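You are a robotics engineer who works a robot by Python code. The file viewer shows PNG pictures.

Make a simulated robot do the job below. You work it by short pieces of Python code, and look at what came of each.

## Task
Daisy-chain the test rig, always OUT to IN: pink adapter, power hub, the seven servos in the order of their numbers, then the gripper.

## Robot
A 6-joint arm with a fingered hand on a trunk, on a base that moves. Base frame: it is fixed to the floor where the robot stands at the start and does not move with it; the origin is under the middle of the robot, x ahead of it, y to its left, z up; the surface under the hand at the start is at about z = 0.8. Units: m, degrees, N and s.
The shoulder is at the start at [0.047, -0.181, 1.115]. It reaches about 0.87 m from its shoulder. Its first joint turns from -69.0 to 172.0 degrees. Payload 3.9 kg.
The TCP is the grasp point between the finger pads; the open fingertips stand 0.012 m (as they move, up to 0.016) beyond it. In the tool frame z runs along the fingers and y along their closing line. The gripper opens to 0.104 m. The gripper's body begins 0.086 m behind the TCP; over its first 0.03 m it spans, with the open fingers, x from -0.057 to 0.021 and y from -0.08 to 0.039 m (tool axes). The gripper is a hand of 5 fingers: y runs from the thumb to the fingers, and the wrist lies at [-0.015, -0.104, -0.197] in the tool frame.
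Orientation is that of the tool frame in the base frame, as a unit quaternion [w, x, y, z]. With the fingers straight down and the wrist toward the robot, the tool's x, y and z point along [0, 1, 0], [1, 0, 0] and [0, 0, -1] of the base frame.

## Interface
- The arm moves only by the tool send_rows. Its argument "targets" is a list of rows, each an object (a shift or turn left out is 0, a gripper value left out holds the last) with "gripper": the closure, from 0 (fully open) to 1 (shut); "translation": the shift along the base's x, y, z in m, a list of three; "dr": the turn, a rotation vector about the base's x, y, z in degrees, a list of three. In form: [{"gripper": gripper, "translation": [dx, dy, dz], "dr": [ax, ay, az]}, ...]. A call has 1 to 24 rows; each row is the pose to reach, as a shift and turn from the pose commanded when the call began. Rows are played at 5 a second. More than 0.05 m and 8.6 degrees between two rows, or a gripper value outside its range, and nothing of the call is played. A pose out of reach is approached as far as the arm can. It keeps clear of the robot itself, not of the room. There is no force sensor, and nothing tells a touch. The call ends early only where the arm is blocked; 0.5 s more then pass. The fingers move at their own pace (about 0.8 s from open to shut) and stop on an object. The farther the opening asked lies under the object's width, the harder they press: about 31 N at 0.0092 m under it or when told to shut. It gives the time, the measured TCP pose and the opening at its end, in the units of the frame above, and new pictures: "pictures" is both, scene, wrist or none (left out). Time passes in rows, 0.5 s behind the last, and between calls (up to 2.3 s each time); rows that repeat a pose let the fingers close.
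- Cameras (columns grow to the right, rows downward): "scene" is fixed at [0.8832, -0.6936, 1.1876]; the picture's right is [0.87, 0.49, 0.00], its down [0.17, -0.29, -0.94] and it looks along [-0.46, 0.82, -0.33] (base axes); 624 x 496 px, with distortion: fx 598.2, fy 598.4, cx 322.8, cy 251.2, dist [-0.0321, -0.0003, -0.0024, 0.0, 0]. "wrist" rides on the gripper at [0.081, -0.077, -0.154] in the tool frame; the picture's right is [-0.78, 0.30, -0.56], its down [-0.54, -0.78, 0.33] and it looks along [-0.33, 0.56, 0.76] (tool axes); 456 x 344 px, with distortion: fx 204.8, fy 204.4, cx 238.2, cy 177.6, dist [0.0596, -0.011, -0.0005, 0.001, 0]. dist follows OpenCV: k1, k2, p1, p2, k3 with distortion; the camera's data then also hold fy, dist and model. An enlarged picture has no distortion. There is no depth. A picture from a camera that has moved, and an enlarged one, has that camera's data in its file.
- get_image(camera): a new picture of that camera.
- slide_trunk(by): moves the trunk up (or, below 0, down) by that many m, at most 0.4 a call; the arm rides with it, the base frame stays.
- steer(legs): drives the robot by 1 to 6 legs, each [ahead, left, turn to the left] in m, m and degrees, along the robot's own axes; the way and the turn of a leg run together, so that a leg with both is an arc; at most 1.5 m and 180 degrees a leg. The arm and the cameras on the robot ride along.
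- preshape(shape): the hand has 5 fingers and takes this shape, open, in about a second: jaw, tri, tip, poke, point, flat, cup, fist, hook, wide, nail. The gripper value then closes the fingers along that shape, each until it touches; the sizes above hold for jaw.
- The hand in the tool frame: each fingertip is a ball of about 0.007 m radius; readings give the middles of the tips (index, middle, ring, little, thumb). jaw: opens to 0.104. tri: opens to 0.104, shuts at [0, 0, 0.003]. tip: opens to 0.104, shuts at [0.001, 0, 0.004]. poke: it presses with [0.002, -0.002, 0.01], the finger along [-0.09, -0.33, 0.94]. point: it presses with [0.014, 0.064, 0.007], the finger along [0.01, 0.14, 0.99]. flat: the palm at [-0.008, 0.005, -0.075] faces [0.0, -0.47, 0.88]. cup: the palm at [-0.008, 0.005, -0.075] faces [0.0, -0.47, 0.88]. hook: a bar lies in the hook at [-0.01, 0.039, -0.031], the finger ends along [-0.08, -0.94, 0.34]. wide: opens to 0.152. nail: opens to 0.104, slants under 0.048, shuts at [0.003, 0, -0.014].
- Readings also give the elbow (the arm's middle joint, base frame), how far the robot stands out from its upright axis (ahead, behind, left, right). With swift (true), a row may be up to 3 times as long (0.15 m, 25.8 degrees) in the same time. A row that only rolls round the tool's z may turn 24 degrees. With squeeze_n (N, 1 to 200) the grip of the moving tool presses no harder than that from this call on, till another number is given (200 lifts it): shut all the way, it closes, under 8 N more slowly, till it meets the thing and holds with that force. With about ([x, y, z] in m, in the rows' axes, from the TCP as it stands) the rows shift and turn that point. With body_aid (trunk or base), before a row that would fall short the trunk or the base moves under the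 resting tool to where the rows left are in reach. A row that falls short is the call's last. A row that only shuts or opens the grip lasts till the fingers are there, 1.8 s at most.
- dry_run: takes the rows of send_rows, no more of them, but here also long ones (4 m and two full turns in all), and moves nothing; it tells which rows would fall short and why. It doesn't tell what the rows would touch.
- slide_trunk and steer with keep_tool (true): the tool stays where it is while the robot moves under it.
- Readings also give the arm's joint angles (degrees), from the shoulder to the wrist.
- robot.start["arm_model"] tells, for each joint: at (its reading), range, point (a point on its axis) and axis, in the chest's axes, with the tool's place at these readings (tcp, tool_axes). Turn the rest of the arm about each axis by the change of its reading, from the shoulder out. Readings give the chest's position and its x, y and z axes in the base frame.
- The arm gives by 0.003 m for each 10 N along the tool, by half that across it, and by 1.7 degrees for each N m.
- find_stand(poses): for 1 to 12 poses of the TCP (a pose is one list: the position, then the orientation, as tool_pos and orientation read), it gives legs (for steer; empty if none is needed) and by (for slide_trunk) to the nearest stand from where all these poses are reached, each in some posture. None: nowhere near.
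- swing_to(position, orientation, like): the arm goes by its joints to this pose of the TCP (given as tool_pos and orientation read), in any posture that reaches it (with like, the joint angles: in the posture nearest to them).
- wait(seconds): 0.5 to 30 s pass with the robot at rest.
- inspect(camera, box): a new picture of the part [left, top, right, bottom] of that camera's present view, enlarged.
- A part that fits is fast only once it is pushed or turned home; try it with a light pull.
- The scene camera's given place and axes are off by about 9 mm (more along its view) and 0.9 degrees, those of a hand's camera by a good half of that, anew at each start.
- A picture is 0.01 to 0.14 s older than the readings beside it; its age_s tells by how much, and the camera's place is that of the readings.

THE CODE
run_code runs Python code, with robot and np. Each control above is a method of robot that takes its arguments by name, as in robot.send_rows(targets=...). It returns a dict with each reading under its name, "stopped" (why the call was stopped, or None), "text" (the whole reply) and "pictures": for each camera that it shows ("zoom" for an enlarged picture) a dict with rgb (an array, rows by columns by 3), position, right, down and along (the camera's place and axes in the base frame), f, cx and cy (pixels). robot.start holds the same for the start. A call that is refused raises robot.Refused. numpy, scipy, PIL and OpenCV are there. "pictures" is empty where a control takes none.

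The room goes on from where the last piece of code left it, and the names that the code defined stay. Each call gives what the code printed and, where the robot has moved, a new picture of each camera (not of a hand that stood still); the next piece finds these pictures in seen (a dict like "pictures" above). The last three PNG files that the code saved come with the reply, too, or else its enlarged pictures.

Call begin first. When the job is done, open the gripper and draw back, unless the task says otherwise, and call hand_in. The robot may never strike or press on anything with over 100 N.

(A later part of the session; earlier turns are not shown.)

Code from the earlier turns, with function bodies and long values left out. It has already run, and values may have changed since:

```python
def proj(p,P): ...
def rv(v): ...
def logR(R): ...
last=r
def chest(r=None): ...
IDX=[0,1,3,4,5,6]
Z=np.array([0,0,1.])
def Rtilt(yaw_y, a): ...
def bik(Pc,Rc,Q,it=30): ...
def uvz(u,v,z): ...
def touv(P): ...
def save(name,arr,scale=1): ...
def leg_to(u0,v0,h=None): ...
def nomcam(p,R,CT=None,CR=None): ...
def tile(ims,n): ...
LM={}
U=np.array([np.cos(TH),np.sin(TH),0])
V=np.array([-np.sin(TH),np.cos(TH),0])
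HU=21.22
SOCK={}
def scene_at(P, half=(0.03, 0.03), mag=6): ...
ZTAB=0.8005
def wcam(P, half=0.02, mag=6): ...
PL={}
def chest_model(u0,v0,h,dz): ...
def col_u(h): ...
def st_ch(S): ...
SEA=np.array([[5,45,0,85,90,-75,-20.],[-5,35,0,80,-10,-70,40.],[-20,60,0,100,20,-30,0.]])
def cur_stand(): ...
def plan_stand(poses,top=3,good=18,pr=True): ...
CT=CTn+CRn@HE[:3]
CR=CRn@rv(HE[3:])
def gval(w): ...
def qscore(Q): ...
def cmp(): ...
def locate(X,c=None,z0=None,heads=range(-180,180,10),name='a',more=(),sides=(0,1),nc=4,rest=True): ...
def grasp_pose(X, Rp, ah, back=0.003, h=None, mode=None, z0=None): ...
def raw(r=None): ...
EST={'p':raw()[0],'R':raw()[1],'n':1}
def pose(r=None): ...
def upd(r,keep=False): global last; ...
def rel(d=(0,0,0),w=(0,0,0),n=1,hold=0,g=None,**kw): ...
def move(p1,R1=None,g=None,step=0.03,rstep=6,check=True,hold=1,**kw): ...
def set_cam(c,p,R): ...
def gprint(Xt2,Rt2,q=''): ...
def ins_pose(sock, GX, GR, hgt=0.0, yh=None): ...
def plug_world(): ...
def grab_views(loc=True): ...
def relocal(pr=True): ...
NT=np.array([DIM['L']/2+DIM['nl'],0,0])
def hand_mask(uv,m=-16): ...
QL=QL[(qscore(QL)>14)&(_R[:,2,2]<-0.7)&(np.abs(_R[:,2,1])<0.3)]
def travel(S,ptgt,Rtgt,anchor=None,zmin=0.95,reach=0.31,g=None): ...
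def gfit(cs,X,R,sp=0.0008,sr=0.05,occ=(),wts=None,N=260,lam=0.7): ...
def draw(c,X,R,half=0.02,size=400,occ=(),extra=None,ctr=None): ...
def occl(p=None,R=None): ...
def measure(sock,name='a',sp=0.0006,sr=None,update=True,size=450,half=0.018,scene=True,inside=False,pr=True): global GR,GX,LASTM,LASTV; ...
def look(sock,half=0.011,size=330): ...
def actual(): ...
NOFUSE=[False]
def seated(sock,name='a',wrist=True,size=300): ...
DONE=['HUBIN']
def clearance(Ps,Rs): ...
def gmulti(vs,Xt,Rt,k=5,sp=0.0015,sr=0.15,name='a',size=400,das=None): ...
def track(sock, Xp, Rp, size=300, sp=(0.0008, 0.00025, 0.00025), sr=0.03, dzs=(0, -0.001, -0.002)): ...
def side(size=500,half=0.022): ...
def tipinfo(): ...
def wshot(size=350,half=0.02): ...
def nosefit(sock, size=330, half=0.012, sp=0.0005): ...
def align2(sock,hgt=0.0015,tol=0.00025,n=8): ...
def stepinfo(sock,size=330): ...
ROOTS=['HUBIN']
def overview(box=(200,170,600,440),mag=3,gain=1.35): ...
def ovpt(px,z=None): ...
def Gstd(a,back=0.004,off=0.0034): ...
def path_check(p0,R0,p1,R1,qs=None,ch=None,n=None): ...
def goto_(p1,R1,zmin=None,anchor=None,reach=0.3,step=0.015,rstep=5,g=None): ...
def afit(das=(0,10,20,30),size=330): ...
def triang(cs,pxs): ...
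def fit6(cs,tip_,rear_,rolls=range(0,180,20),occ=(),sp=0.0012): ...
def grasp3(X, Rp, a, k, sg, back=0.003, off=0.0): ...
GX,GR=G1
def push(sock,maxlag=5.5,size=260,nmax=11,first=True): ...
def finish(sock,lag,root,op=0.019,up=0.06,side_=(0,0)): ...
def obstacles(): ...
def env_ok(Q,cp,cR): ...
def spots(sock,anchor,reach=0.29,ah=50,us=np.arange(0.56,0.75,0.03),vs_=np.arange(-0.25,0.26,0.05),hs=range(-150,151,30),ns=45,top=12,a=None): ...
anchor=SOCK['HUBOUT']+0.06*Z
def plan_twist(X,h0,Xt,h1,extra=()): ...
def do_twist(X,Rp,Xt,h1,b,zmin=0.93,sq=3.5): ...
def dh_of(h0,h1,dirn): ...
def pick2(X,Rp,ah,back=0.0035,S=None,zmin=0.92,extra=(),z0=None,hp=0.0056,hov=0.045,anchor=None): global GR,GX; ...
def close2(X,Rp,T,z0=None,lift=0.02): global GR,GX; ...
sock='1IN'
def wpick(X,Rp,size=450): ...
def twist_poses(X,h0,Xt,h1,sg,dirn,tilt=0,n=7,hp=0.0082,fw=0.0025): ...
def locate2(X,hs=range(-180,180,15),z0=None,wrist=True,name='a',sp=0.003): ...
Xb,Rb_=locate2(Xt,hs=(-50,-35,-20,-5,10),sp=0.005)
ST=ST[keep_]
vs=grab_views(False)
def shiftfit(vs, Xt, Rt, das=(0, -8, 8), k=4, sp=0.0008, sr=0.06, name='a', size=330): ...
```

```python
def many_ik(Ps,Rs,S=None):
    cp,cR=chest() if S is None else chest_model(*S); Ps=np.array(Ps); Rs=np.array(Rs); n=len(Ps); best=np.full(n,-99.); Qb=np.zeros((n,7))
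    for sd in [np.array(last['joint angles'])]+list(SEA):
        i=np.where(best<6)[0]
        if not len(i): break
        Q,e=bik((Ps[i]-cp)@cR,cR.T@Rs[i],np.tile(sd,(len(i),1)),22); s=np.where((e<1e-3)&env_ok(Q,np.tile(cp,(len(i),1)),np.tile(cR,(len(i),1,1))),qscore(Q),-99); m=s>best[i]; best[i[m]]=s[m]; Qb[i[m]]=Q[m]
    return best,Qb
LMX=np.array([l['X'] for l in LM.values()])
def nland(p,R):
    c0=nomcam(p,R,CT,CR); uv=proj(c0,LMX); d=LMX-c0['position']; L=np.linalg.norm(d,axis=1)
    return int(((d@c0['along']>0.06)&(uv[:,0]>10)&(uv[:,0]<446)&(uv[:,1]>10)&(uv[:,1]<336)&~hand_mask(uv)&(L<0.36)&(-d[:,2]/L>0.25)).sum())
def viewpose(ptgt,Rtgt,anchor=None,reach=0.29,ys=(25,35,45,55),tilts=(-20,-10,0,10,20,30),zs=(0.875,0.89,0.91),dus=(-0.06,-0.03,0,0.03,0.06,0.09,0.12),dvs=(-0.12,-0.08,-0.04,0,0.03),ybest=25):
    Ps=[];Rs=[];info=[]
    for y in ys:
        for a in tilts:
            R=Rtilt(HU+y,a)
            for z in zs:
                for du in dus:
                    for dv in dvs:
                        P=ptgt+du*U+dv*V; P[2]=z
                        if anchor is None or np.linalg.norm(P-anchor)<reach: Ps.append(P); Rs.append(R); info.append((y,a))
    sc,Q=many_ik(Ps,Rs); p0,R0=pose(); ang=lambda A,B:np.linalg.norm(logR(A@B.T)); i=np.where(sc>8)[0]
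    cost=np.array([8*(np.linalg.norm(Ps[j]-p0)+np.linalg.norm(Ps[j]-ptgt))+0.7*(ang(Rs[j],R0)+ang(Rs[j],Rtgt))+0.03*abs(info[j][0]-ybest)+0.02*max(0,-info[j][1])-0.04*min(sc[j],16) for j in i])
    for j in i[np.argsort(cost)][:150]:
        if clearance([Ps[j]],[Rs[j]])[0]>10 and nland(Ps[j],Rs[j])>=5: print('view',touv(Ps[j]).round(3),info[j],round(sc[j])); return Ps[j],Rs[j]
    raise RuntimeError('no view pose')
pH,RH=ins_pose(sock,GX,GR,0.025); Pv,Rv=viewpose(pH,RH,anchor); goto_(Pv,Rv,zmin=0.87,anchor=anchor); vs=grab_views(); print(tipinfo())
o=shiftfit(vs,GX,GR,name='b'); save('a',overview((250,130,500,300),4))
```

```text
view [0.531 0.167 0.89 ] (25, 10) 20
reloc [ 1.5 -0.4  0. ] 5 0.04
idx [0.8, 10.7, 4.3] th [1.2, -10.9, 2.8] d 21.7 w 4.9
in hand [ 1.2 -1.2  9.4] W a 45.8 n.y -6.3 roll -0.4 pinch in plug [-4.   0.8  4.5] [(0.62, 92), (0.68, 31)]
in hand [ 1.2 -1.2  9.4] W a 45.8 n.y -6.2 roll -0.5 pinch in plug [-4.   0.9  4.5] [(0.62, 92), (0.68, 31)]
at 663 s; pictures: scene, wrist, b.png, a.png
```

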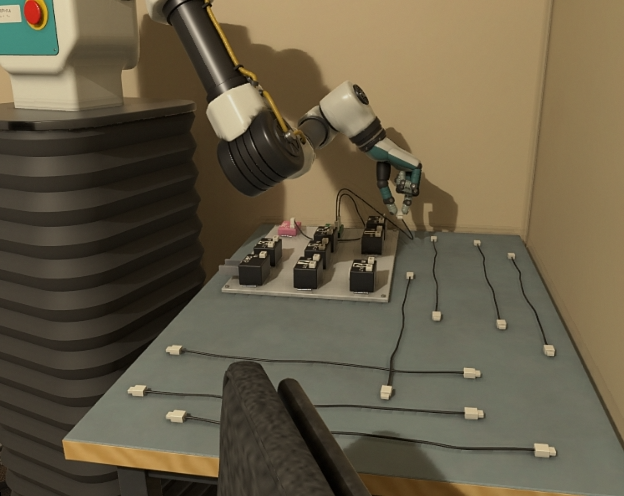

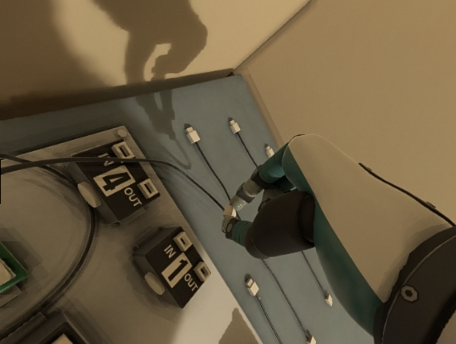

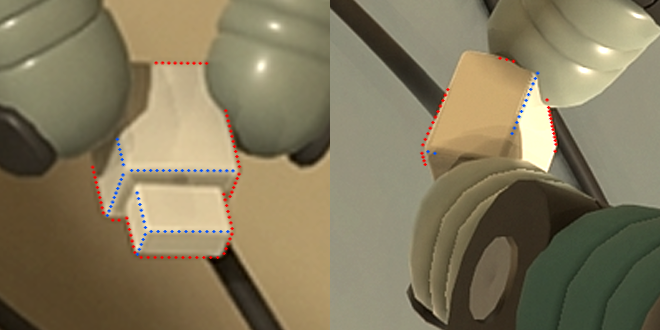

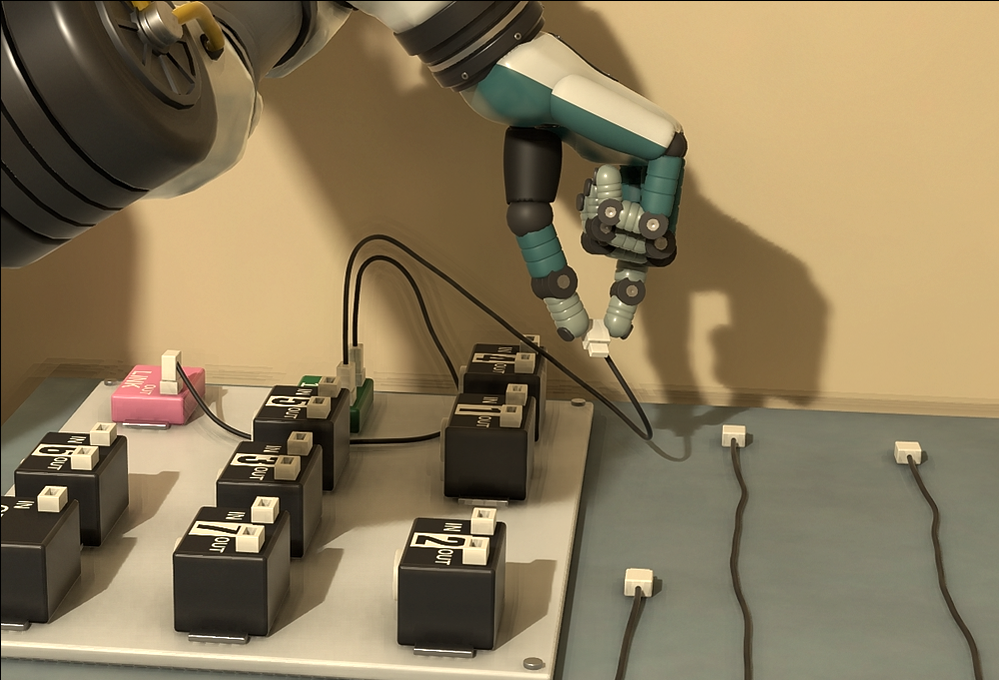

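```python
GX,GR=o; vsA=vs
pH,RH=ins_pose(sock,GX,GR,0.02); print(clearance([pH,pH-0.027*Z],[RH,RH])); goto_(pH,RH,zmin=0.885,anchor=anchor); print(last['joint angles'],tipinfo())
relocal(); move(*ins_pose(sock,GX,GR,0.007),step=0.005); vs=grab_views(); o=shiftfit(vsA+vs,GX,GR,name='b',size=400,sp=0.0006,sr=0.04); save('a',overview((280,130,480,300),4))
```

```text
(13.6, '1OUT', 4)
[-12.1, 63.4, 0.0, 74.6, 132.0, -64.8, -44.9] idx [0.8, 10.7, 4.3] th [0.3, -11.7, 2.7] d 22.5 w 3.6
reloc [-1.9  0.7 -0.2] 4 0.07
reloc [-0.1  0.4  0.1] 5 0.07
in hand [ 2.  -1.2  9.6] W a 45.4 n.y -4.0 roll -6.9 pinch in plug [-3.6  1.6  5.1] [(0.56, 97), (0.41, 44), (0.69, 60), (0.6, 44)]
in hand [ 1.9 -1.2  9.7] W a 45.2 n.y -4.6 roll -6.4 pinch in plug [-3.6  1.4  5.1] [(0.58, 94), (0.41, 43), (0.71, 59), (0.61, 43)]
at 668 s; pictures: scene, wrist, b.png, a.png
```

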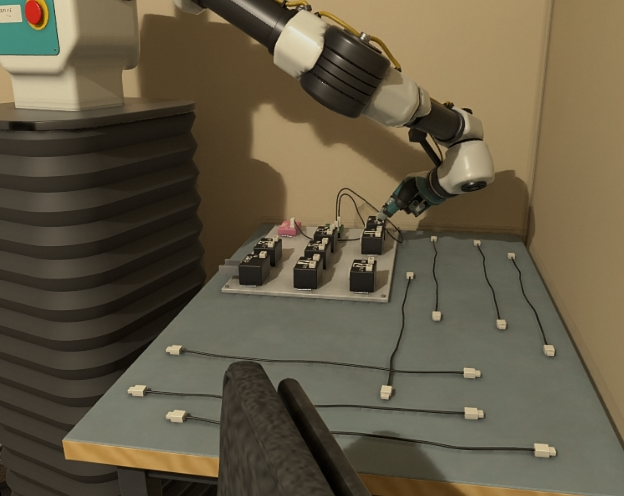

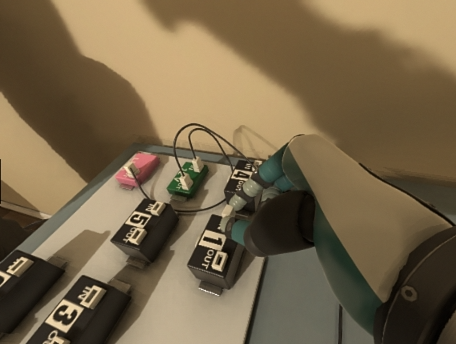

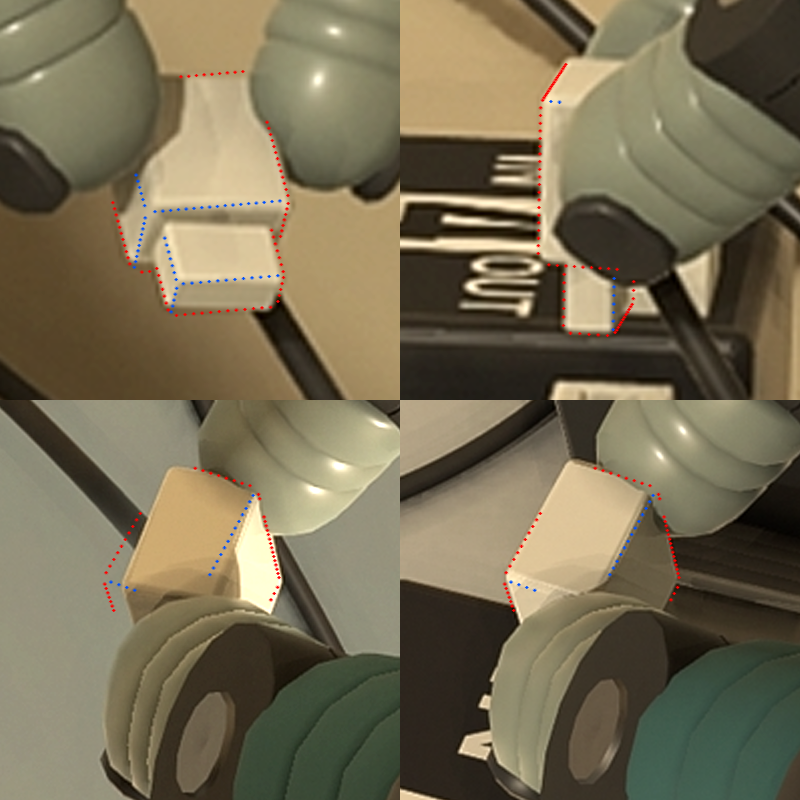

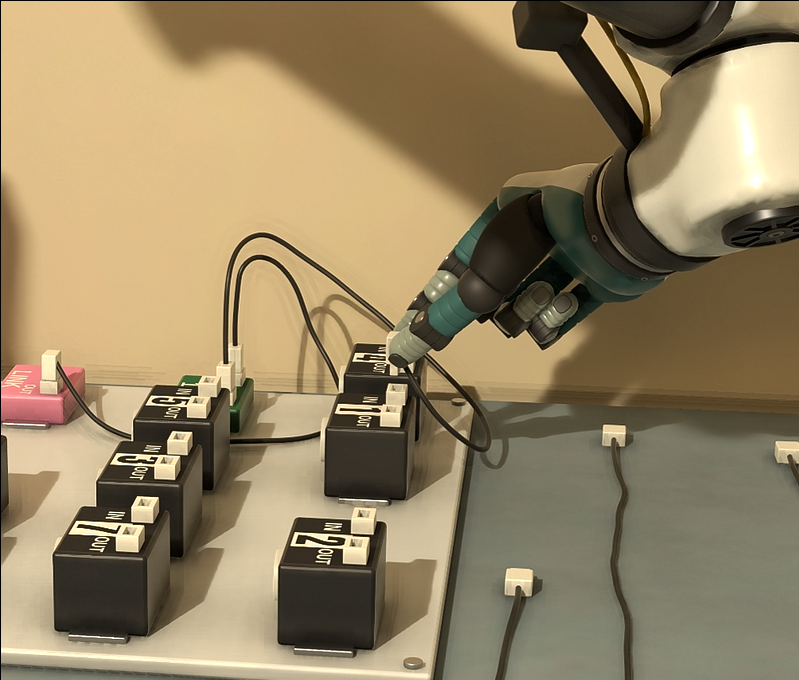

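```python
o=shiftfit(vs,*o,name=None,sp=0.0006,sr=np.array([0.06,0.04,0.03]),das=(0,),k=4); GX,GR=o
move(*ins_pose(sock,GX,GR,0.004),step=0.004,rstep=3); e,X,Rp=measure(sock,sp=0.0004,sr=(0.04,0.03,0.02),size=500,half=0.016); gprint(GX,GR); print(tipinfo())
```

```text
in hand [ 1.9 -1.   9.9] W a 45.8 n.y -3.4 roll -6.2 pinch in plug [-3.8  1.3  5.3] [(0.71, 59), (0.64, 41)]
in hand [ 1.9 -1.  10. ] W a 45.6 n.y -3.4 roll -6.0 pinch in plug [-3.9  1.3  5.3] [(0.71, 59), (0.64, 40)]
tip-sock [0.39 0.1  3.77] tilt [0.1 0.8] yaw -0.2 [(0.74, 57), (0.63, 44)] loc 6 | vs rigid [ 0.2 -0.   0.1] tips d 22.3 roll 0.3 ny 0.9
in hand [ 1.9 -1.2  9.8] W a 45.6 n.y -2.7 roll -6.3 pinch in plug [-3.7  1.6  5.1] 
idx [0.8, 10.7, 4.3] th [1.4, -11.6, 3.5] d 22.3 w 5.0
at 669 s; pictures: scene, wrist, a.png
```

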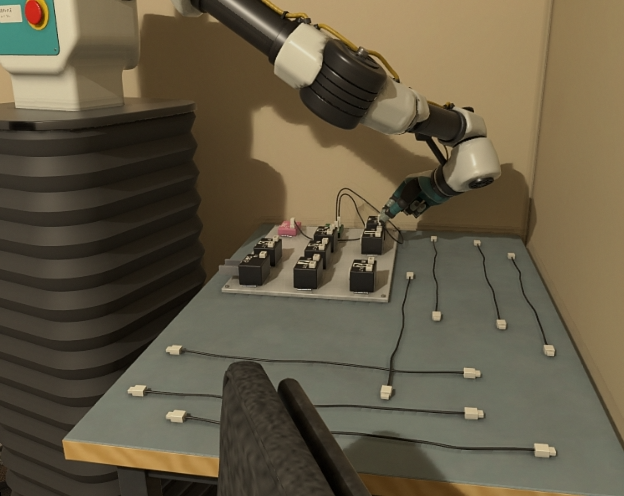

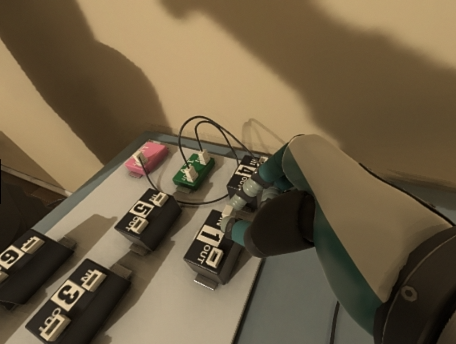

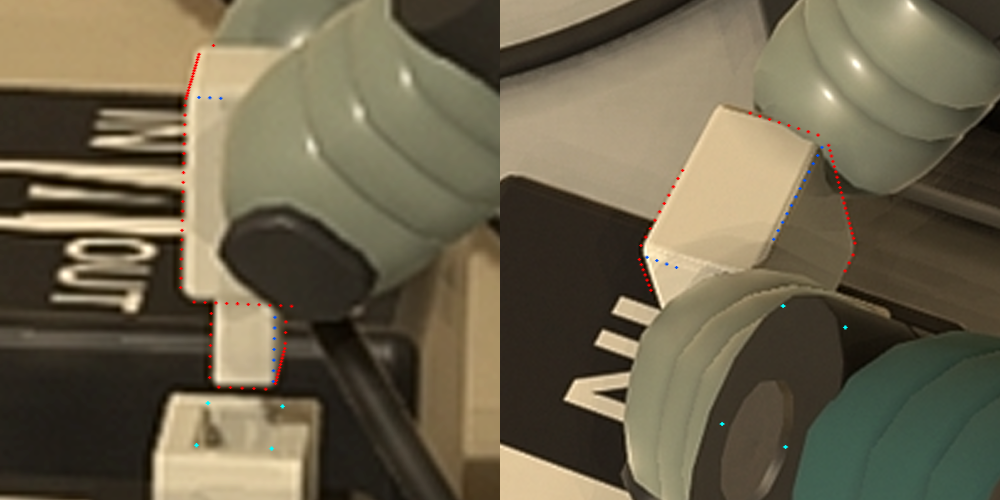

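```python
def push(sock,maxlag=5.5,size=260,nmax=11,first=True,maxslip=3.0):
    NOFUSE[0]=True; ims=[]; zprev=None; off=np.zeros(3); rot=np.eye(3); e=np.zeros(3); clicked=False
    for k in range(nmax):
        if k==0 and first: X,Rp=plug_world(); d=SOCK[sock]-0.0005*Z-(X+Rp@NT); d[:2]*=0.7
        elif k==0: d=-0.0015*Z
        else: d=-0.0015*Z-np.clip(0.6*e[0],-0.6,0.6)/1000*U-np.clip(0.6*e[1],-0.5,0.5)/1000*V
        rel(d,n=2,hold=1); p,R=actual(); X0,R0=p+R@GX,R@GR; e=touv(X0+R0@NT-SOCK[sock])*1000; lag=touv(p-pose()[0])*1000; f=np.array(last['fingertips']); dd=np.linalg.norm(f[0]-f[4])*1000
        c=SOCK[sock]+0.007*Z; s=scene_at([c],(0.02,0.02)); w=set_cam(wcam([X0],0.022),p,R); oc=occl(p,R)+[(SOCK[sock]-0.005*Z-0.007*V,SOCK[sock]-0.005*Z+0.003*V,0.005)]
        X,Rp,q=gfit([s,w],X0+off,rot@R0,np.array([0.0008,0.0003,0.0005]),0.04,oc,N=140); off=X-X0; rot=Rp@R0.T; t=touv(X+Rp@NT-SOCK[sock])*1000; wd=touv(Rp[:,1]); wd*=np.sign(wd[1])
        print('rigid',e.round(1),'lag',lag.round(1),'d %.1f'%dd,'| fit',t.round(1),'tilt',np.degrees(touv(Rp[:,0])[:2]).round(0),'yaw %.0f'%np.degrees(-wd[0]),[a for a,b in q])
        ims.append(np.vstack([draw(s,X,Rp,0.014,size,occ=oc,ctr=c),draw(w,X,Rp,0.014,size,occ=oc)]))
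        if zprev is not None and zprev<-4 and e[2]-zprev<-1.9: clicked=True
        if lag[2]>maxlag or e[2]<-9 or (zprev is not None and zprev<-5.8 and lag[2]>3.6 and (clicked or zprev<-7)) or dd<18.5 or t[2]-e[2]>maxslip: break
        zprev=e[2]
    idx=sorted(set(np.linspace(0,len(ims)-1,min(5,len(ims))).round().astype(int))); save('a',np.hstack([ims[i] for i in idx])); print('clicked',clicked); return e,lag
align2(sock,0.002); print(nosefit(sock)[:3]); e,lag=push(sock)
```

```text
[-0.21 -0.76  1.38] 6; [ 0.19 -0.21  2.94] 6; 
(np.float64(0.5720885224535218), np.float64(-0.020131651491589297), [(0.68, 58)])
rigid [-0.1  1.  -0.3] lag [-0.2  1.1  0.2] d 22.7 | fit [-0.2  1.4 -0.4] tilt [-2.  1.] yaw 5 [0.69, 0.68]
rigid [-0.3  0.6 -1.3] lag [-0.4  1.2  0.7] d 21.1 | fit [-1.1  1.2 -0.6] tilt [-2.  2.] yaw 6 [0.67, 0.55]
rigid [-0.2  0.2 -2. ] lag [-0.5  1.1  1.5] d 21.1 | fit [-1.2  1.2 -0.7] tilt [-3.  3.] yaw 6 [0.66, 0.54]
rigid [ 0.5  0.1 -2.8] lag [0.1 1.1 2.2] d 21.6 | fit [-1.3  1.1 -0.8] tilt [-5.  4.] yaw 5 [0.64, 0.55]
rigid [ 0.3 -0.  -4.5] lag [0.2 1.  2. ] d 21.6 | fit [-1.6  1.  -1.7] tilt [-6.  4.] yaw 5 [0.62, 0.54]
rigid [ 0.6 -0.  -5.5] lag [0.7 1.  2.5] d 21.2 | fit [-2.1  1.4 -2. ] tilt [-8.  5.] yaw 4 [0.58, 0.54]
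clicked False
at 676 s; pictures: scene, wrist, a.png
```

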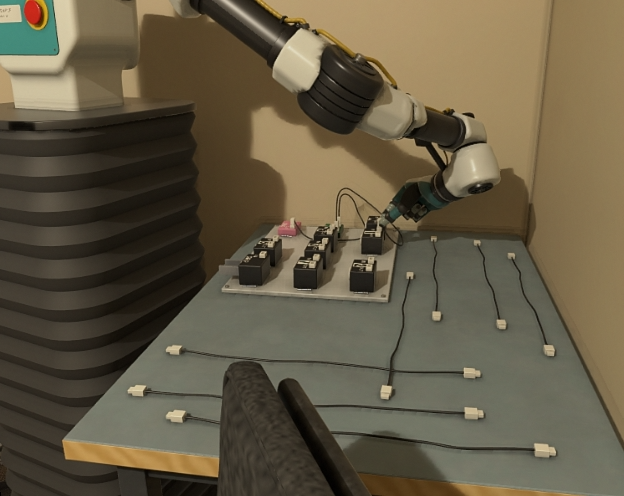

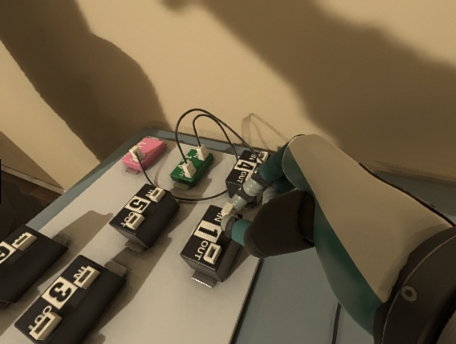

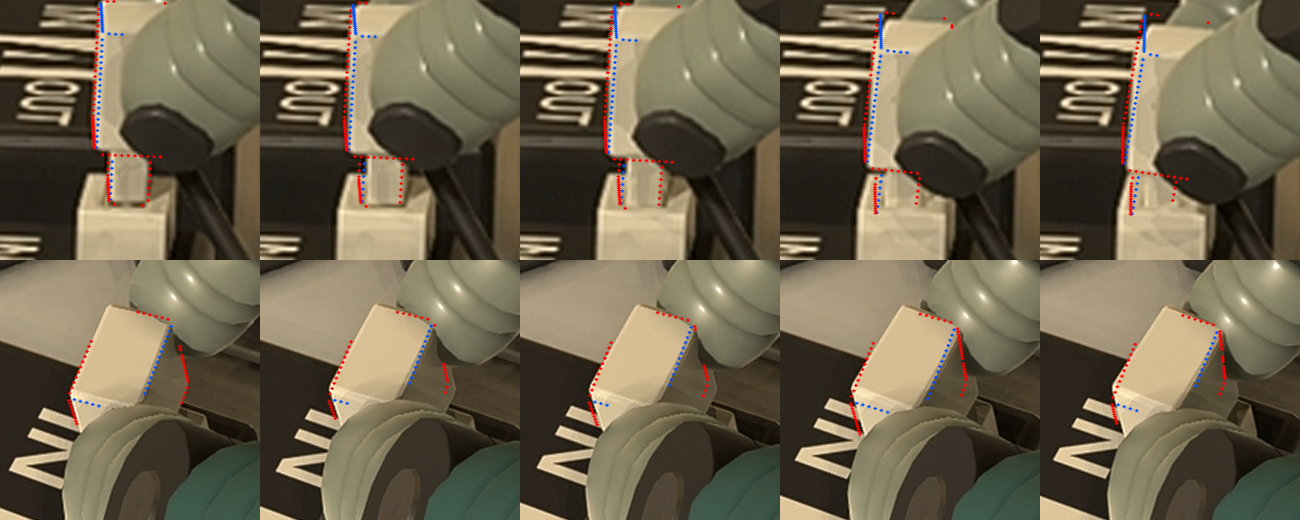

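```python
def infit3(sock,zs=(-0.001,-0.0025,-0.004,-0.0055),tus=(0,7),size=450,pr=True,ret=False):
    p,R=actual(); R0=np.stack([-Z,V,np.cross(-Z,V)],1); c=SOCK[sock]+Z*0.008; w=set_cam(wcam([c],0.02),p,R); s=scene_at([c],(0.02,0.022))
    oc=occl(p,R)+[(SOCK[sock]-0.005*Z-0.007*V,SOCK[sock]-0.005*Z+0.003*V,0.005)]; out=[]
    for z in zs:
        for tu in tus:
            R1=rv(np.radians(tu*V))@R0; X1=SOCK[sock]+z*Z-R1@NT
            X,Rp,q=gfit([s,w],X1,R1,np.array([0.0006,0.0004,0.0005]),np.array([0.025,0.05,0.035]),oc,N=120); e=touv(X+Rp@NT-SOCK[sock])*1000
            out.append((sum((a-0.3)*b for a,b in q)-(np.maximum(np.abs(e[:2])-0.5,0)**2).sum()*4,X,Rp,q))
    out.sort(key=lambda x:-x[0]); sc,X,Rp,q=out[0]; t=touv(X+Rp@NT-SOCK[sock])*1000; wd=touv(Rp[:,1]); wd*=np.sign(wd[1]); tilt=np.degrees(touv(Rp[:,0])[:2])
    e=touv(p+R@GX+R@GR@NT-SOCK[sock])*1000; lag=touv(p-pose()[0])*1000; f=np.array(last['fingertips']); dd=np.linalg.norm(f[0]-f[4])*1000
    if pr: print('rigid',e.round(1),'lag',lag.round(1),'d %.1f'%dd,'| fit',t.round(1),'tilt',tilt.round(0),'yaw %.0f'%np.degrees(-wd[0]),[a for a,b in q])
    return np.vstack([draw(s,X,Rp,0.015,size,occ=oc,ctr=c),draw(w,X,Rp,0.014,size,occ=oc)]),e,lag,t,tilt,dd
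o=infit3(sock,size=500); save('a',o[0])
```

```text
rigid [ 0.6 -0.  -5.5] lag [0.7 1.  2.5] d 21.2 | fit [-0.2  0.6 -3.1] tilt [-2.  0.] yaw -3 [0.66, 0.68]
at 676 s; pictures: a.png
```

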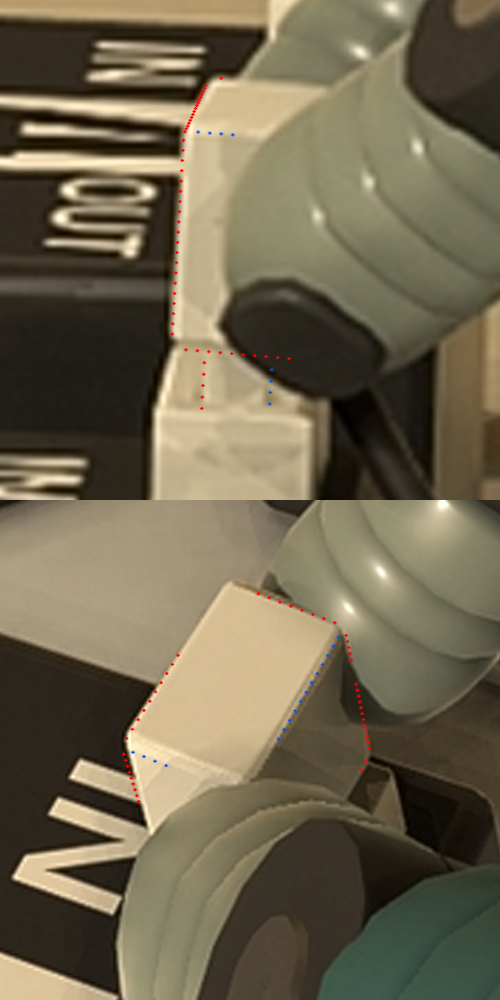

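```python
def push(sock,first=True,nmax=12,maxlag=6,maxslip=5.5,size=260):
    NOFUSE[0]=True; ims=[]; e=np.zeros(3); t=None; home=0
    for k in range(nmax):
        if k==0 and first: X,Rp=plug_world(); d=SOCK[sock]-0.0005*Z-(X+Rp@NT); d[:2]*=0.7
        else: d=-0.0015*Z-np.clip(0.6*e[0],-0.6,0.6)/1000*U-np.clip(0.6*e[1],-0.5,0.5)/1000*V
        rel(d,n=2,hold=1); z0=(t[2] if t is not None else (0 if first else -3))/1000
        im,e,lag,t,tilt,dd=infit3(sock,zs=sorted({max(z0-x,-0.006) for x in (0,0.001,0.002,0.003)}),size=size); ims.append(im)
        if t[2]<-5.4 and e[2]<-6.5: home+=1
        if home>=2 or (home and lag[2]>4.2) or lag[2]>maxlag or dd<18.5 or t[2]-e[2]>maxslip: break
    idx=sorted(set(np.linspace(0,len(ims)-1,min(5,len(ims))).round().astype(int))); save('a',np.hstack([ims[i] for i in idx])); print('home',home); return e,lag,home
e,lag,home=push(sock,first=False,nmax=5)
```

```text
rigid [ 0.1 -0.6 -7.2] lag [0.2 0.4 2.3] d 21.7 | fit [-0.   0.4 -5.5] tilt [1. 2.] yaw -2 [0.67, 0.69]
rigid [-0.2 -0.3 -8.3] lag [-0.   0.4  2.7] d 20.5 | fit [-0.3  0.2 -6.4] tilt [1. 1.] yaw -2 [0.69, 0.67]
home 2
at 677 s; pictures: scene, wrist, a.png
```

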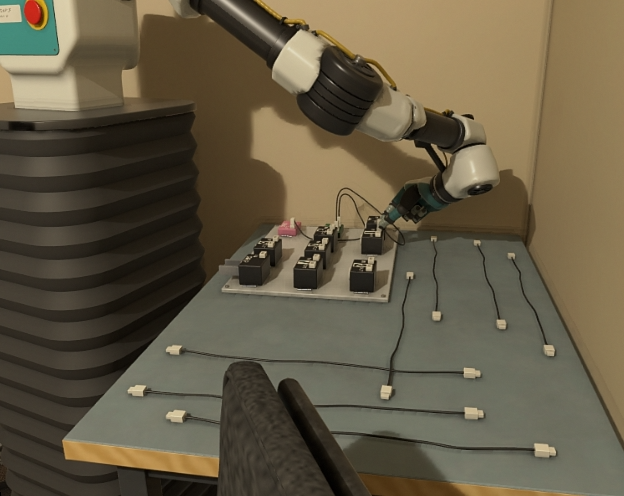

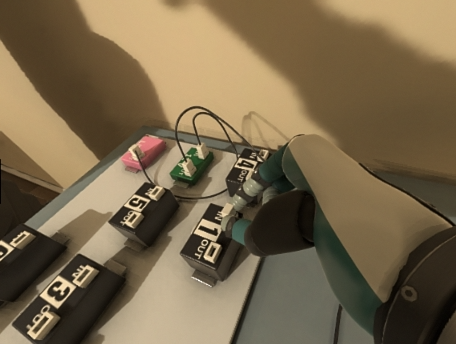

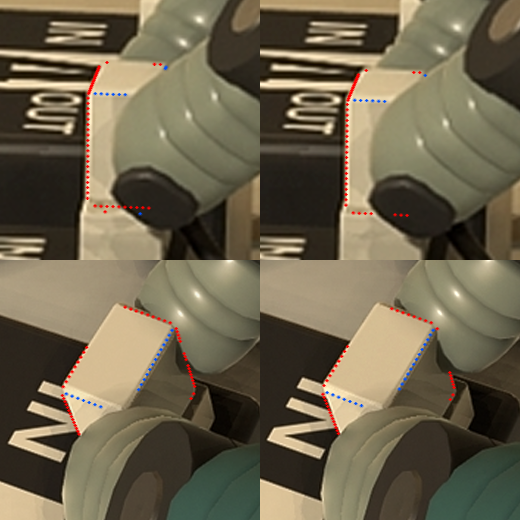

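```python
def finish(sock,e,lag,root,op=0.019,up=0.05,side_=(0,0),pull=0.0028):
    give=np.clip(-6-e[2],0,2.2)/1000*0.8
    rel(uvz(*(lag*[0.8,0.8,0.85]))/1000+give*Z,n=3,hold=1)
    rel(pull*Z,n=3,hold=1); o=infit3(sock,zs=(-0.006,-0.0045),tus=(0,),size=350); 
    rel(-0.002*Z,n=2,hold=1); rel(g=gval(op),hold=1); NOFUSE[0]=False; EST.update(p=raw()[0],R=raw()[1],n=1)
    p,R=pose(); goto_(p-0.012*R[:,2]+0.006*Z,R,step=0.006); p,R=pose(); goto_(p+(up-0.016)*Z+uvz(*side_,0),R,step=0.012)
    e,im=seated(sock,name=None,size=350)
    if e[2]<-5.3 and sock not in DONE: 
        DONE.append(sock)
        if root: ROOTS.append(sock)
    save('b',np.hstack([o[0][:350],im])); return e
finish(sock,e,lag,False,up=0.04,side_=(0.02,0)); save('a',overview((250,130,500,300),4)); print(DONE)
```

```text
rigid [ 0.2  0.2 -5.3] lag [ 0.4  0.6 -1.1] d 20.9 | fit [-0.2  0.6 -6.4] tilt [3. 3.] yaw -2 [0.69, 0.65]
1IN tip [-0.04 -0.15 -5.59] tilt [1.7 0.7] [(0.66, 87), (0.64, 88)]
['HUBIN', 'LINKOUT', 'HUBOUT', '1IN']
at 684 s; pictures: scene, wrist, b.png, a.png
```

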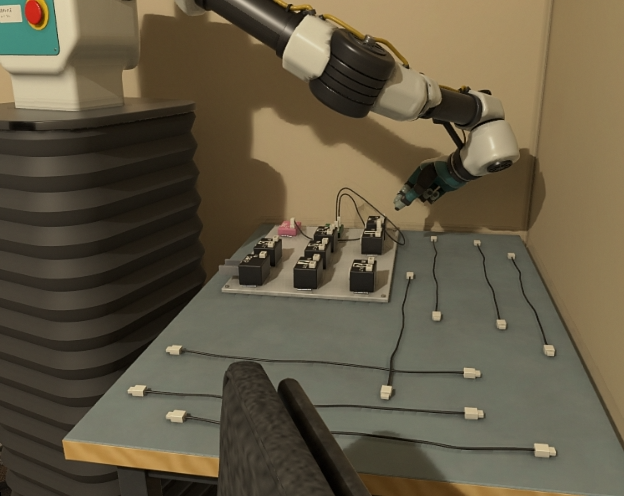

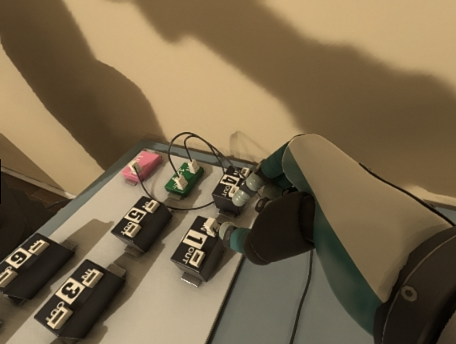

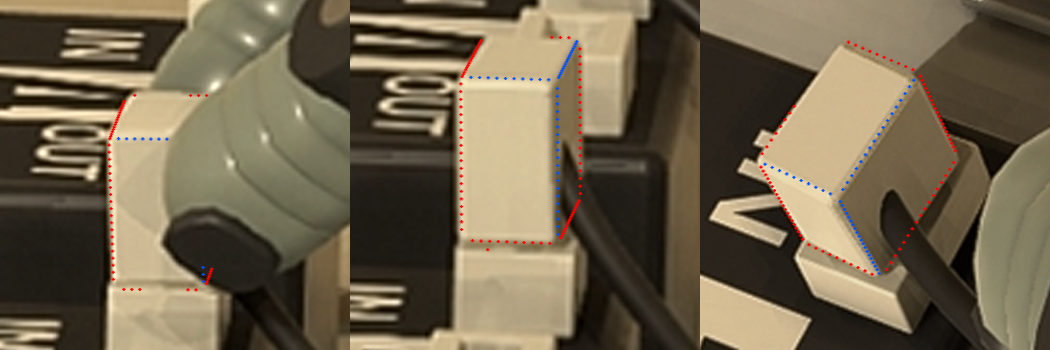

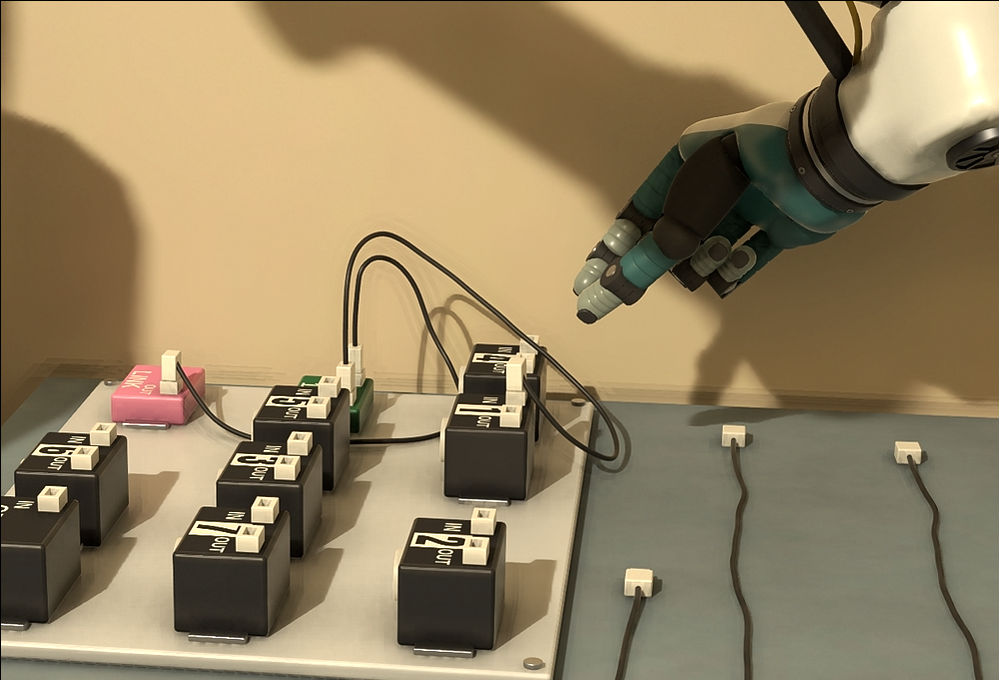

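```python
def best_pick(X,Rp,sock,ahs=(53,50,47,44,41),back=0.0035,minclr=4,pr=True,z0=None):
    z0=ZTAB if z0 is None else z0
    for ah in ahs:
        pk,Rk=grasp_pose(X,Rp,ah,back,h=0.0074,z0=z0); cl=clearance([pk],[Rk])
        if cl[0]<minclr: print(ah,'clr',cl); continue
        P=[(pk,Rk),(pk+0.045*Z,Rk)]+([ins_pose(sock,*Gstd(ah),-0.006),ins_pose(sock,*Gstd(ah),0.03)] if sock else [])
        S,sc,Qs=plan_stand(P,1,good=18,pr=False); print(ah,cl,S.round(3),round(sc),Qs[:,IDX].round().astype(int).tolist()[::2])
        if sc>8: return ah,S
    return None,None
sock='1OUT'; Xb,Rb_=locate(PL['6b'][0],heads=range(60,121,10),sides=(0,),name='a'); ah,S=best_pick(Xb,Rb_,sock)
```

```text
plug [0.604  0.2522 0.8046] head 88.8 up [-0.02 -0.01  1.  ] score 1.06 iou 0.81 next [(1.02, 0, 89), (1.01, 0, 89), (0.98, 0, 89)]
53 (19.1, 'table', 5) [-0.015 -0.123 85.     0.   ] 17 [[51, 39, 56, 91, -97, -143], [21, 63, 98, 107, -78, -5]]
at 684 s; pictures: a.png
```

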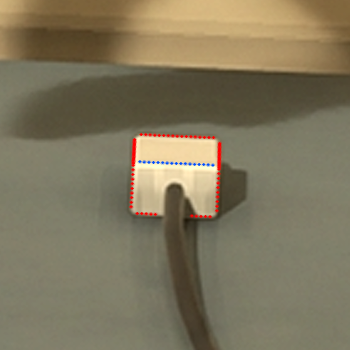

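```python
im,T=pick2(Xb,Rb_,ah,0.0035,S=S,zmin=0.93); save('a',tile([wpick(Xb,Rb_),side(450,0.03)],2))
```

```text
clr (19.1, 'table', 5)
Traceback (most recent call last):
  File "code208", line 1, in <module>
    im,T=pick2(Xb,Rb_,ah,0.0035,S=S,zmin=0.93); save('a',tile([wpick(Xb,Rb_),side(450,0.03)],2))
         ~~~~~^^^^^^^^^^^^^^^^^^^^^^^^^^^^^^^^
  File "code188", line 6, in pick2
    print('clr',clearance([pk+0.0018*Z],[Rk])); travel(S,pk+hov*Z,Rk,g=g); jmove(pk+hov*Z,Rk,g=g,zmin=zmin)
                                                ~~~~~~^^^^^^^^^^^^^^^^^^^
  File "code73", line 19, in travel
    if not ok.any(): raise RuntimeError('no riding posture')
                     ^^^^^^^^^^^^^^^^^^^^^^^^^^^^^^^^^^^^^^^
RuntimeError: no riding posture
at 684 s; pictures: none, as the robot has not moved
```

```python
_travel0=travel if '_travel0' not in globals() else _travel0
print(len(QL),QL[:,IDX].min(0),QL[:,IDX].max(0))
def travel(S,ptgt,Rtgt,anchor=None,zmin=0.95,reach=0.31,g=None):
    S=np.array(S,float)
    try: return _travel0(S,ptgt,Rtgt,anchor,zmin,reach,g)
    except RuntimeError as ex:
        if 'riding' not in str(ex): raise
    c=cur_stand(); mids=[np.r_[S[:3],c[3]],np.r_[c[:3],S[3]],(c+S)/2,np.r_[c[:2],S[2],c[3]],np.r_[S[:2],c[2],c[3]]]
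    for m in mids:
        if np.abs((m-c)/[0.008,0.008,1.5,0.01]).max()<1 or np.abs((m-S)/[0.008,0.008,1.5,0.01]).max()<1: continue
        try: _travel0(m,ptgt,Rtgt,anchor,zmin,reach,g)
        except RuntimeError as ex:
            if 'riding' not in str(ex): raise
            continue
        return travel(S,ptgt,Rtgt,anchor,zmin,reach,g)
    raise RuntimeError('no riding posture at all')
im,T=pick2(Xb,Rb_,ah,0.0035,S=S,zmin=0.93); save('a',tile([wpick(Xb,Rb_),side(450,0.03)],2))
```

```text
18986 [ -39.999    10.0001   40.0002  -49.8573  -99.9993 -109.9969] [ 49.9874  73.9783 124.998  124.9773 -30.0043 129.9893]
clr (19.1, 'table', 5)
ride [0.51 0.23 0.96] -> [0.53 0.03 0.96]
STOPPED: stopped in leg 1: the robot was blocked (the scanner: something stands in the base's way); the commanded pose is now the measured one
stand [ 0.001 -0.028 94.4    0.201]
ride [0.57 0.23 1.23] -> [0.6  0.05 0.97]
STOPPED: stopped in leg 1: the robot was blocked; the commanded pose is now the measured one
stand [ 0.001 -0.028 94.4    0.   ]
Traceback (most recent call last):
  File "code209", line 17, in <module>
    im,T=pick2(Xb,Rb_,ah,0.0035,S=S,zmin=0.93); save('a',tile([wpick(Xb,Rb_),side(450,0.03)],2))
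         ~~~~~^^^^^^^^^^^^^^^^^^^^^^^^^^^^^^^^
  File "code188", line 6, in pick2
    print('clr',clearance([pk+0.0018*Z],[Rk])); travel(S,pk+hov*Z,Rk,g=g); jmove(pk+hov*Z,Rk,g=g,zmin=zmin)
                                                                           ~~~~~^^^^^^^^^^^^^^^^^^^^^^^^^^^
  File "code38", line 22, in jmove
    qa=np.array(last['joint angles']); q1=ik_here(p1,R1) if q1 is None else q1; p0,R0=pose(); cp,cR=chest()
                                          ~~~~~~~^^^^^^^
  File "code36", line 12, in ik_here
    if sc[i]<=0: raise RuntimeError('no IK: %s %s'%(Q[i].round(),sc))
                 ^^^^^^^^^^^^^^^^^^^^^^^^^^^^^^^^^^^^^^^^^^^^^^^^^^^^
RuntimeError: no IK: [  -8.   91.    0.   76.  160.  -71. -163.] [-99. -99. -99. -99.]
at 697 s; pictures: scene, wrist
```

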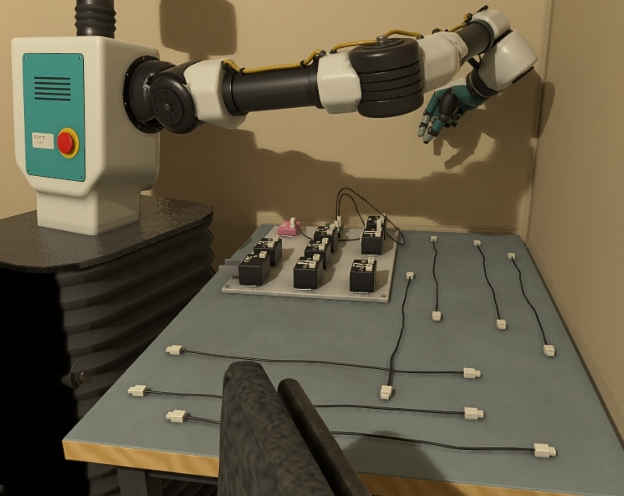

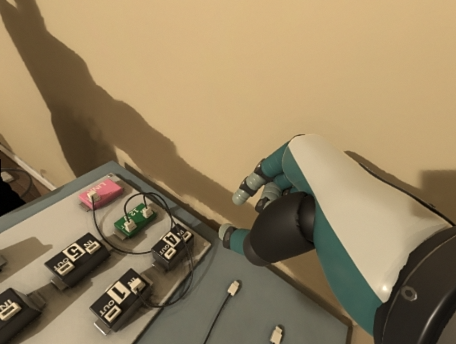

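```python
print(last['text'][-300:])
def go_stand(S,keep=False):
    S=np.array(S,float); c=cur_stand(); kw={'keep_tool':True} if keep else {}
    def run(r):
        r=upd(r)
        if r['stopped']: raise RuntimeError('base stopped: '+str(r['stopped']))
        if 'short' in r['text']: print([l for l in r['text'].split('\n') if 'short' in l])
    def tr():
        if abs(S[3]-cur_stand()[3])>0.01: run(robot.slide_trunk(by=float(S[3]-cur_stand()[3]),**kw))
    def to(u0,v0):
        l=leg_to(u0,v0)
        if np.hypot(*l[:2])>0.006: run(robot.steer(legs=[l],**kw))
    if S[3]>c[3]: tr()
    if abs(S[2]-c[2])>1.5:
        m=turn_spot(c,S); to(*m); run(robot.steer(legs=[[0,0,float(S[2]-cur_stand()[2])]],**kw))
    to(S[0],S[1])
    if S[3]<c[3]: tr()
    print('stand',cur_stand().round(3))
def turn_spot(c,S):
    worst=max(col_u(h) for h in np.linspace(c[2],S[2],8)); ok=lambda P:P[0]+worst<0.195 and np.linalg.norm(np.array(P)-[0.26,0.26])>0.42
    if ok(c[:2]): return c[:2]
    if ok(S[:2]): return S[:2]
    P=np.array(S[:2],float)
    while not ok(P): P[0]-=0.005
    return P
def stand_seq(S):
    c=cur_stand(); S=np.array(S,float); dz=max(S[3],c[3]); mid=c[:2] if abs(S[2]-c[2])<=1.5 else turn_spot(c,S)
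    return [c,np.r_[c[:3],dz]]+[np.r_[mid,c[2]+a*(S[2]-c[2]),dz] for a in (0,0.5,1)]+[np.r_[S[:3],dz],S]
keep_=np.linalg.norm(ST[:,:2]-[0.26,0.26],axis=1)>0.405; ST=ST[keep_]; STp,STR=st_ch(ST); print(len(ST))
c=cur_stand(); go_stand([-0.035,-0.07,c[2],c[3]]); print(touv(pose()[0]))
relocal(); save('a',look('2IN'))
```

```text
elbow: [0.5177, 0.0888, 1.1498]
trunk travel left (down, up): [-0.225, 0.232]
robot x, y, heading: [0.0109, -0.0254, 94.4]
stands out: [0.479, 0.315, 0.284, 0.689]
chest position: [0.0168, -0.0133, 1.1198]
chest axes: [[-0.0783, 0.987, -0.1405], [-0.9969, -0.0785, 0.0043], [-0.0067, 0.1404, 0.9901]]
819
stand [-0.035 -0.067 94.4    0.001]
[0.5381 0.1953 1.0223]
reloc [-0.1  0.1  0.5] 5 0.08
at 698 s; pictures: scene, wrist, a.png
```

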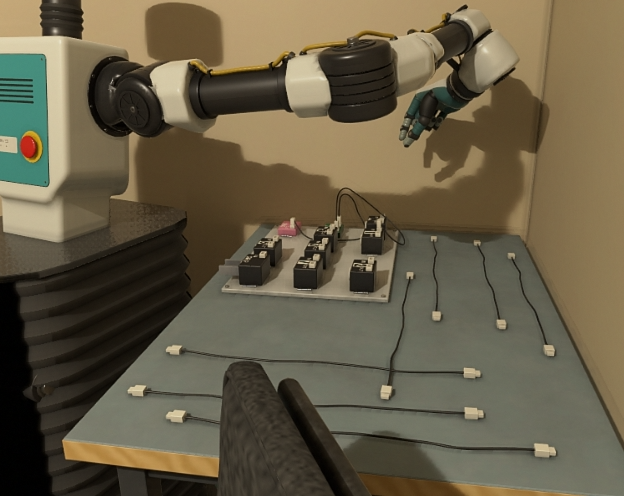

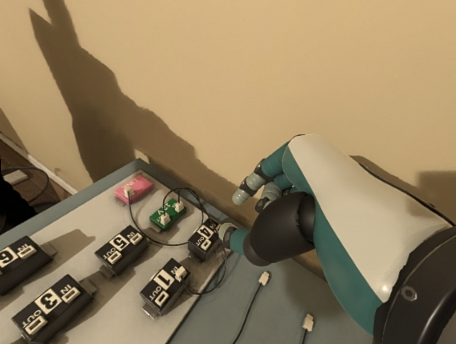

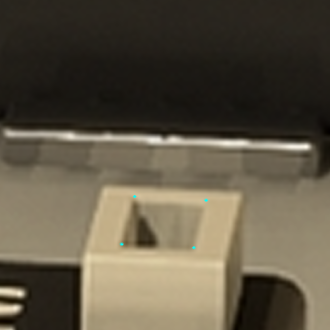

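```python
ah,S=best_pick(Xb,Rb_,sock); im,T=pick2(Xb,Rb_,ah,0.0035,S=S,zmin=0.93); save('a',tile([wpick(Xb,Rb_),side(450,0.03)],2))
```

```text
53 (19.1, 'table', 5) [-0.015 -0.123 85.     0.   ] 17 [[51, 39, 56, 91, -97, -143], [21, 63, 98, 107, -78, -5]]
clr (19.1, 'table', 5)
ride [0.54 0.21 0.97] -> [0.6  0.05 0.97]
stand [-0.014 -0.121 85.     0.001]
hand corr [-1.  -0.2  0. ] [(64, 69)]
hand corr [-1.2 -0.   1. ] [(69, 73)]
hand corr [-0.6  0.2  0.8] [(66, 71)]
final off [0.2 0.  1.6]
pads in plug [[-3.0, 17.8, 3.7], [-3.3, -17.7, 3.6]]
at 711 s; pictures: scene, wrist, a.png
```

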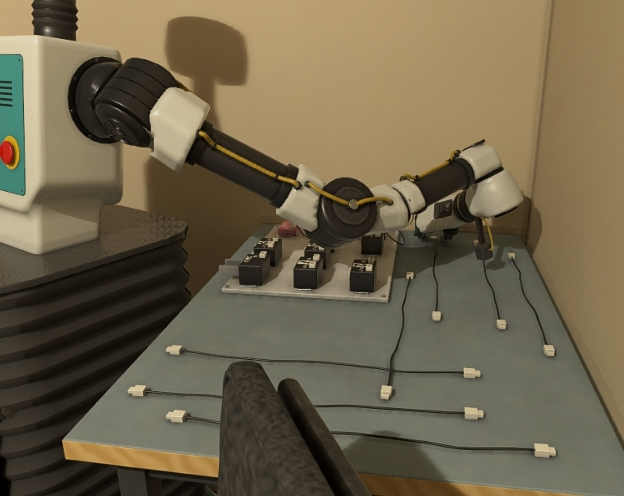

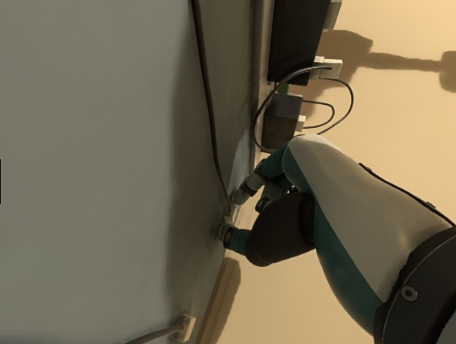

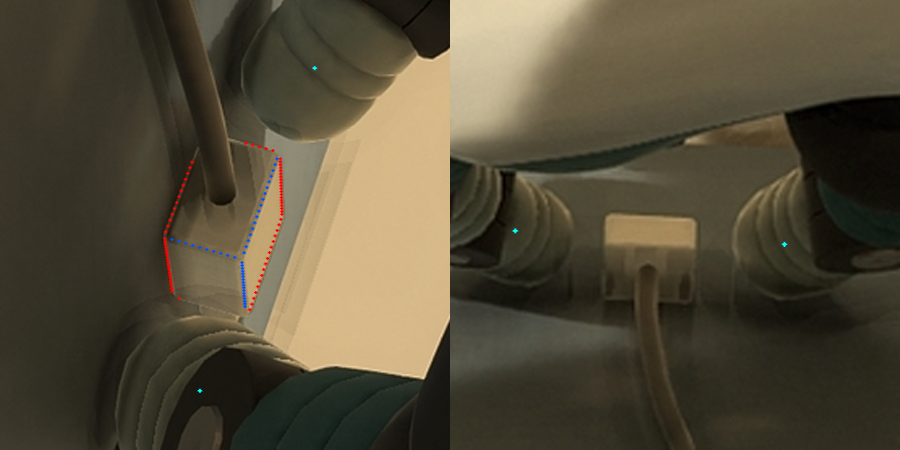

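```python
def held():
    f=np.array(last['fingertips']); return np.linalg.norm(f[0]-f[4])>0.0185
def carry(sock,anchor=None,reach=0.3,zmin=0.885,view=True,hov=0.02,**kw):
    global GX,GR,vsA
    if not held(): raise RuntimeError('not held '+tipinfo())
    pH,RH=ins_pose(sock,GX,GR,hov)
    if view:
        Pv,Rv=viewpose(pH,RH,anchor,reach,**kw); goto_(Pv,Rv,zmin=min(zmin,Pv[2]),anchor=anchor,reach=reach); print(tipinfo())
        if not held(): raise RuntimeError('lost')
        vsA=grab_views(); GX,GR=shiftfit(vsA,GX,GR,name=None); oc=occl(np.zeros(3),np.eye(3)); ims=[draw(c,GX,GR,0.016,330,occ=oc) for c in vsA]
    else: ims=[]
    pH,RH=ins_pose(sock,GX,GR,hov); print('clr',clearance([pH,pH-(hov+0.007)*Z],[RH,RH])); goto_(pH,RH,zmin=min(zmin,pH[2]),anchor=anchor,reach=reach); relocal(); print(tipinfo())
    move(*ins_pose(sock,GX,GR,0.008),step=0.005); vs=grab_views(); GX,GR=shiftfit(vs,GX,GR,name=None,sp=0.0006,sr=np.array([0.07,0.06,0.025]),das=(0,),k=5)
    move(*ins_pose(sock,GX,GR,0.004),step=0.004,rstep=3); measure(sock,sp=0.0004,sr=(0.03,0.025,0.015),size=330,half=0.016,name=None); gprint(GX,GR)
    save('b',np.hstack(ims+[LASTM]))
close2(Xb,Rb_,False); anchor=PL['6a'][0].copy(); p,R=pose(); goto_(p+0.03*Z-0.02*V,R); carry(sock,None); save('a',overview((250,150,530,350),3))
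```

```text
idx [0.3, 11.0, 5.4] th [0.2, -10.7, 2.2] d 21.9 w 6.2
idx [0.3, 11.0, 5.4] th [0.2, -11.8, 2.7] d 23.0 w 3.6
in hand [ 1.2 -1.2  8.2] W a 53.8 n.y -0.2 roll 0.0 pinch in plug [-3.5  1.2  3.2] 
view [0.561 0.161 0.875] (55, 0) 14
idx [0.7, 11.3, 4.5] th [0.6, -12.5, 3.5] d 23.8 w 7.1
reloc [ 1.3  0.2 -0.9] 6 0.1
in hand [ 1.8 -1.3  8.2] W a 49.2 n.y -0.5 roll 1.1 pinch in plug [-2.9  1.2  4. ] [(0.7, 85), (0.58, 46)]
in hand [ 1.8 -1.2  8.2] W a 49.0 n.y -0.3 roll 1.4 pinch in plug [-2.8  1.1  4. ] [(0.71, 84), (0.59, 47)]
clr (6.7, '1INplug', 0)
reloc [-1.6  0.4 -0.1] 5 0.23
idx [0.7, 11.3, 4.5] th [0.5, -12.0, 3.8] d 23.3 w 6.5
reloc [-0.1  0.5  0.3] 4 0.06
in hand [ 1.2 -0.6  9.3] W a 49.8 n.y -1.5 roll -1.7 pinch in plug [-4.1  0.6  4.1] [(0.59, 47), (0.67, 44)]
in hand [ 1.2 -0.5  9.4] W a 49.6 n.y -1.0 roll -1.6 pinch in plug [-4.2  0.5  4.2] [(0.6, 47), (0.68, 43)]
tip-sock [-0.01  0.18  2.53] tilt [-1.5  0.1] yaw -2.0 [(0.5, 53), (0.62, 36)] loc 4 | vs rigid [-0.5  0.1 -0.7] tips d 23.7 roll 0.9 ny -3.4
in hand [ 0.8 -0.3 10. ] W a 51.1 n.y -1.0 roll -4.0 pinch in plug [-5.   0.5  4.2]
at 728 s; pictures: scene, wrist, b.png, a.png
```

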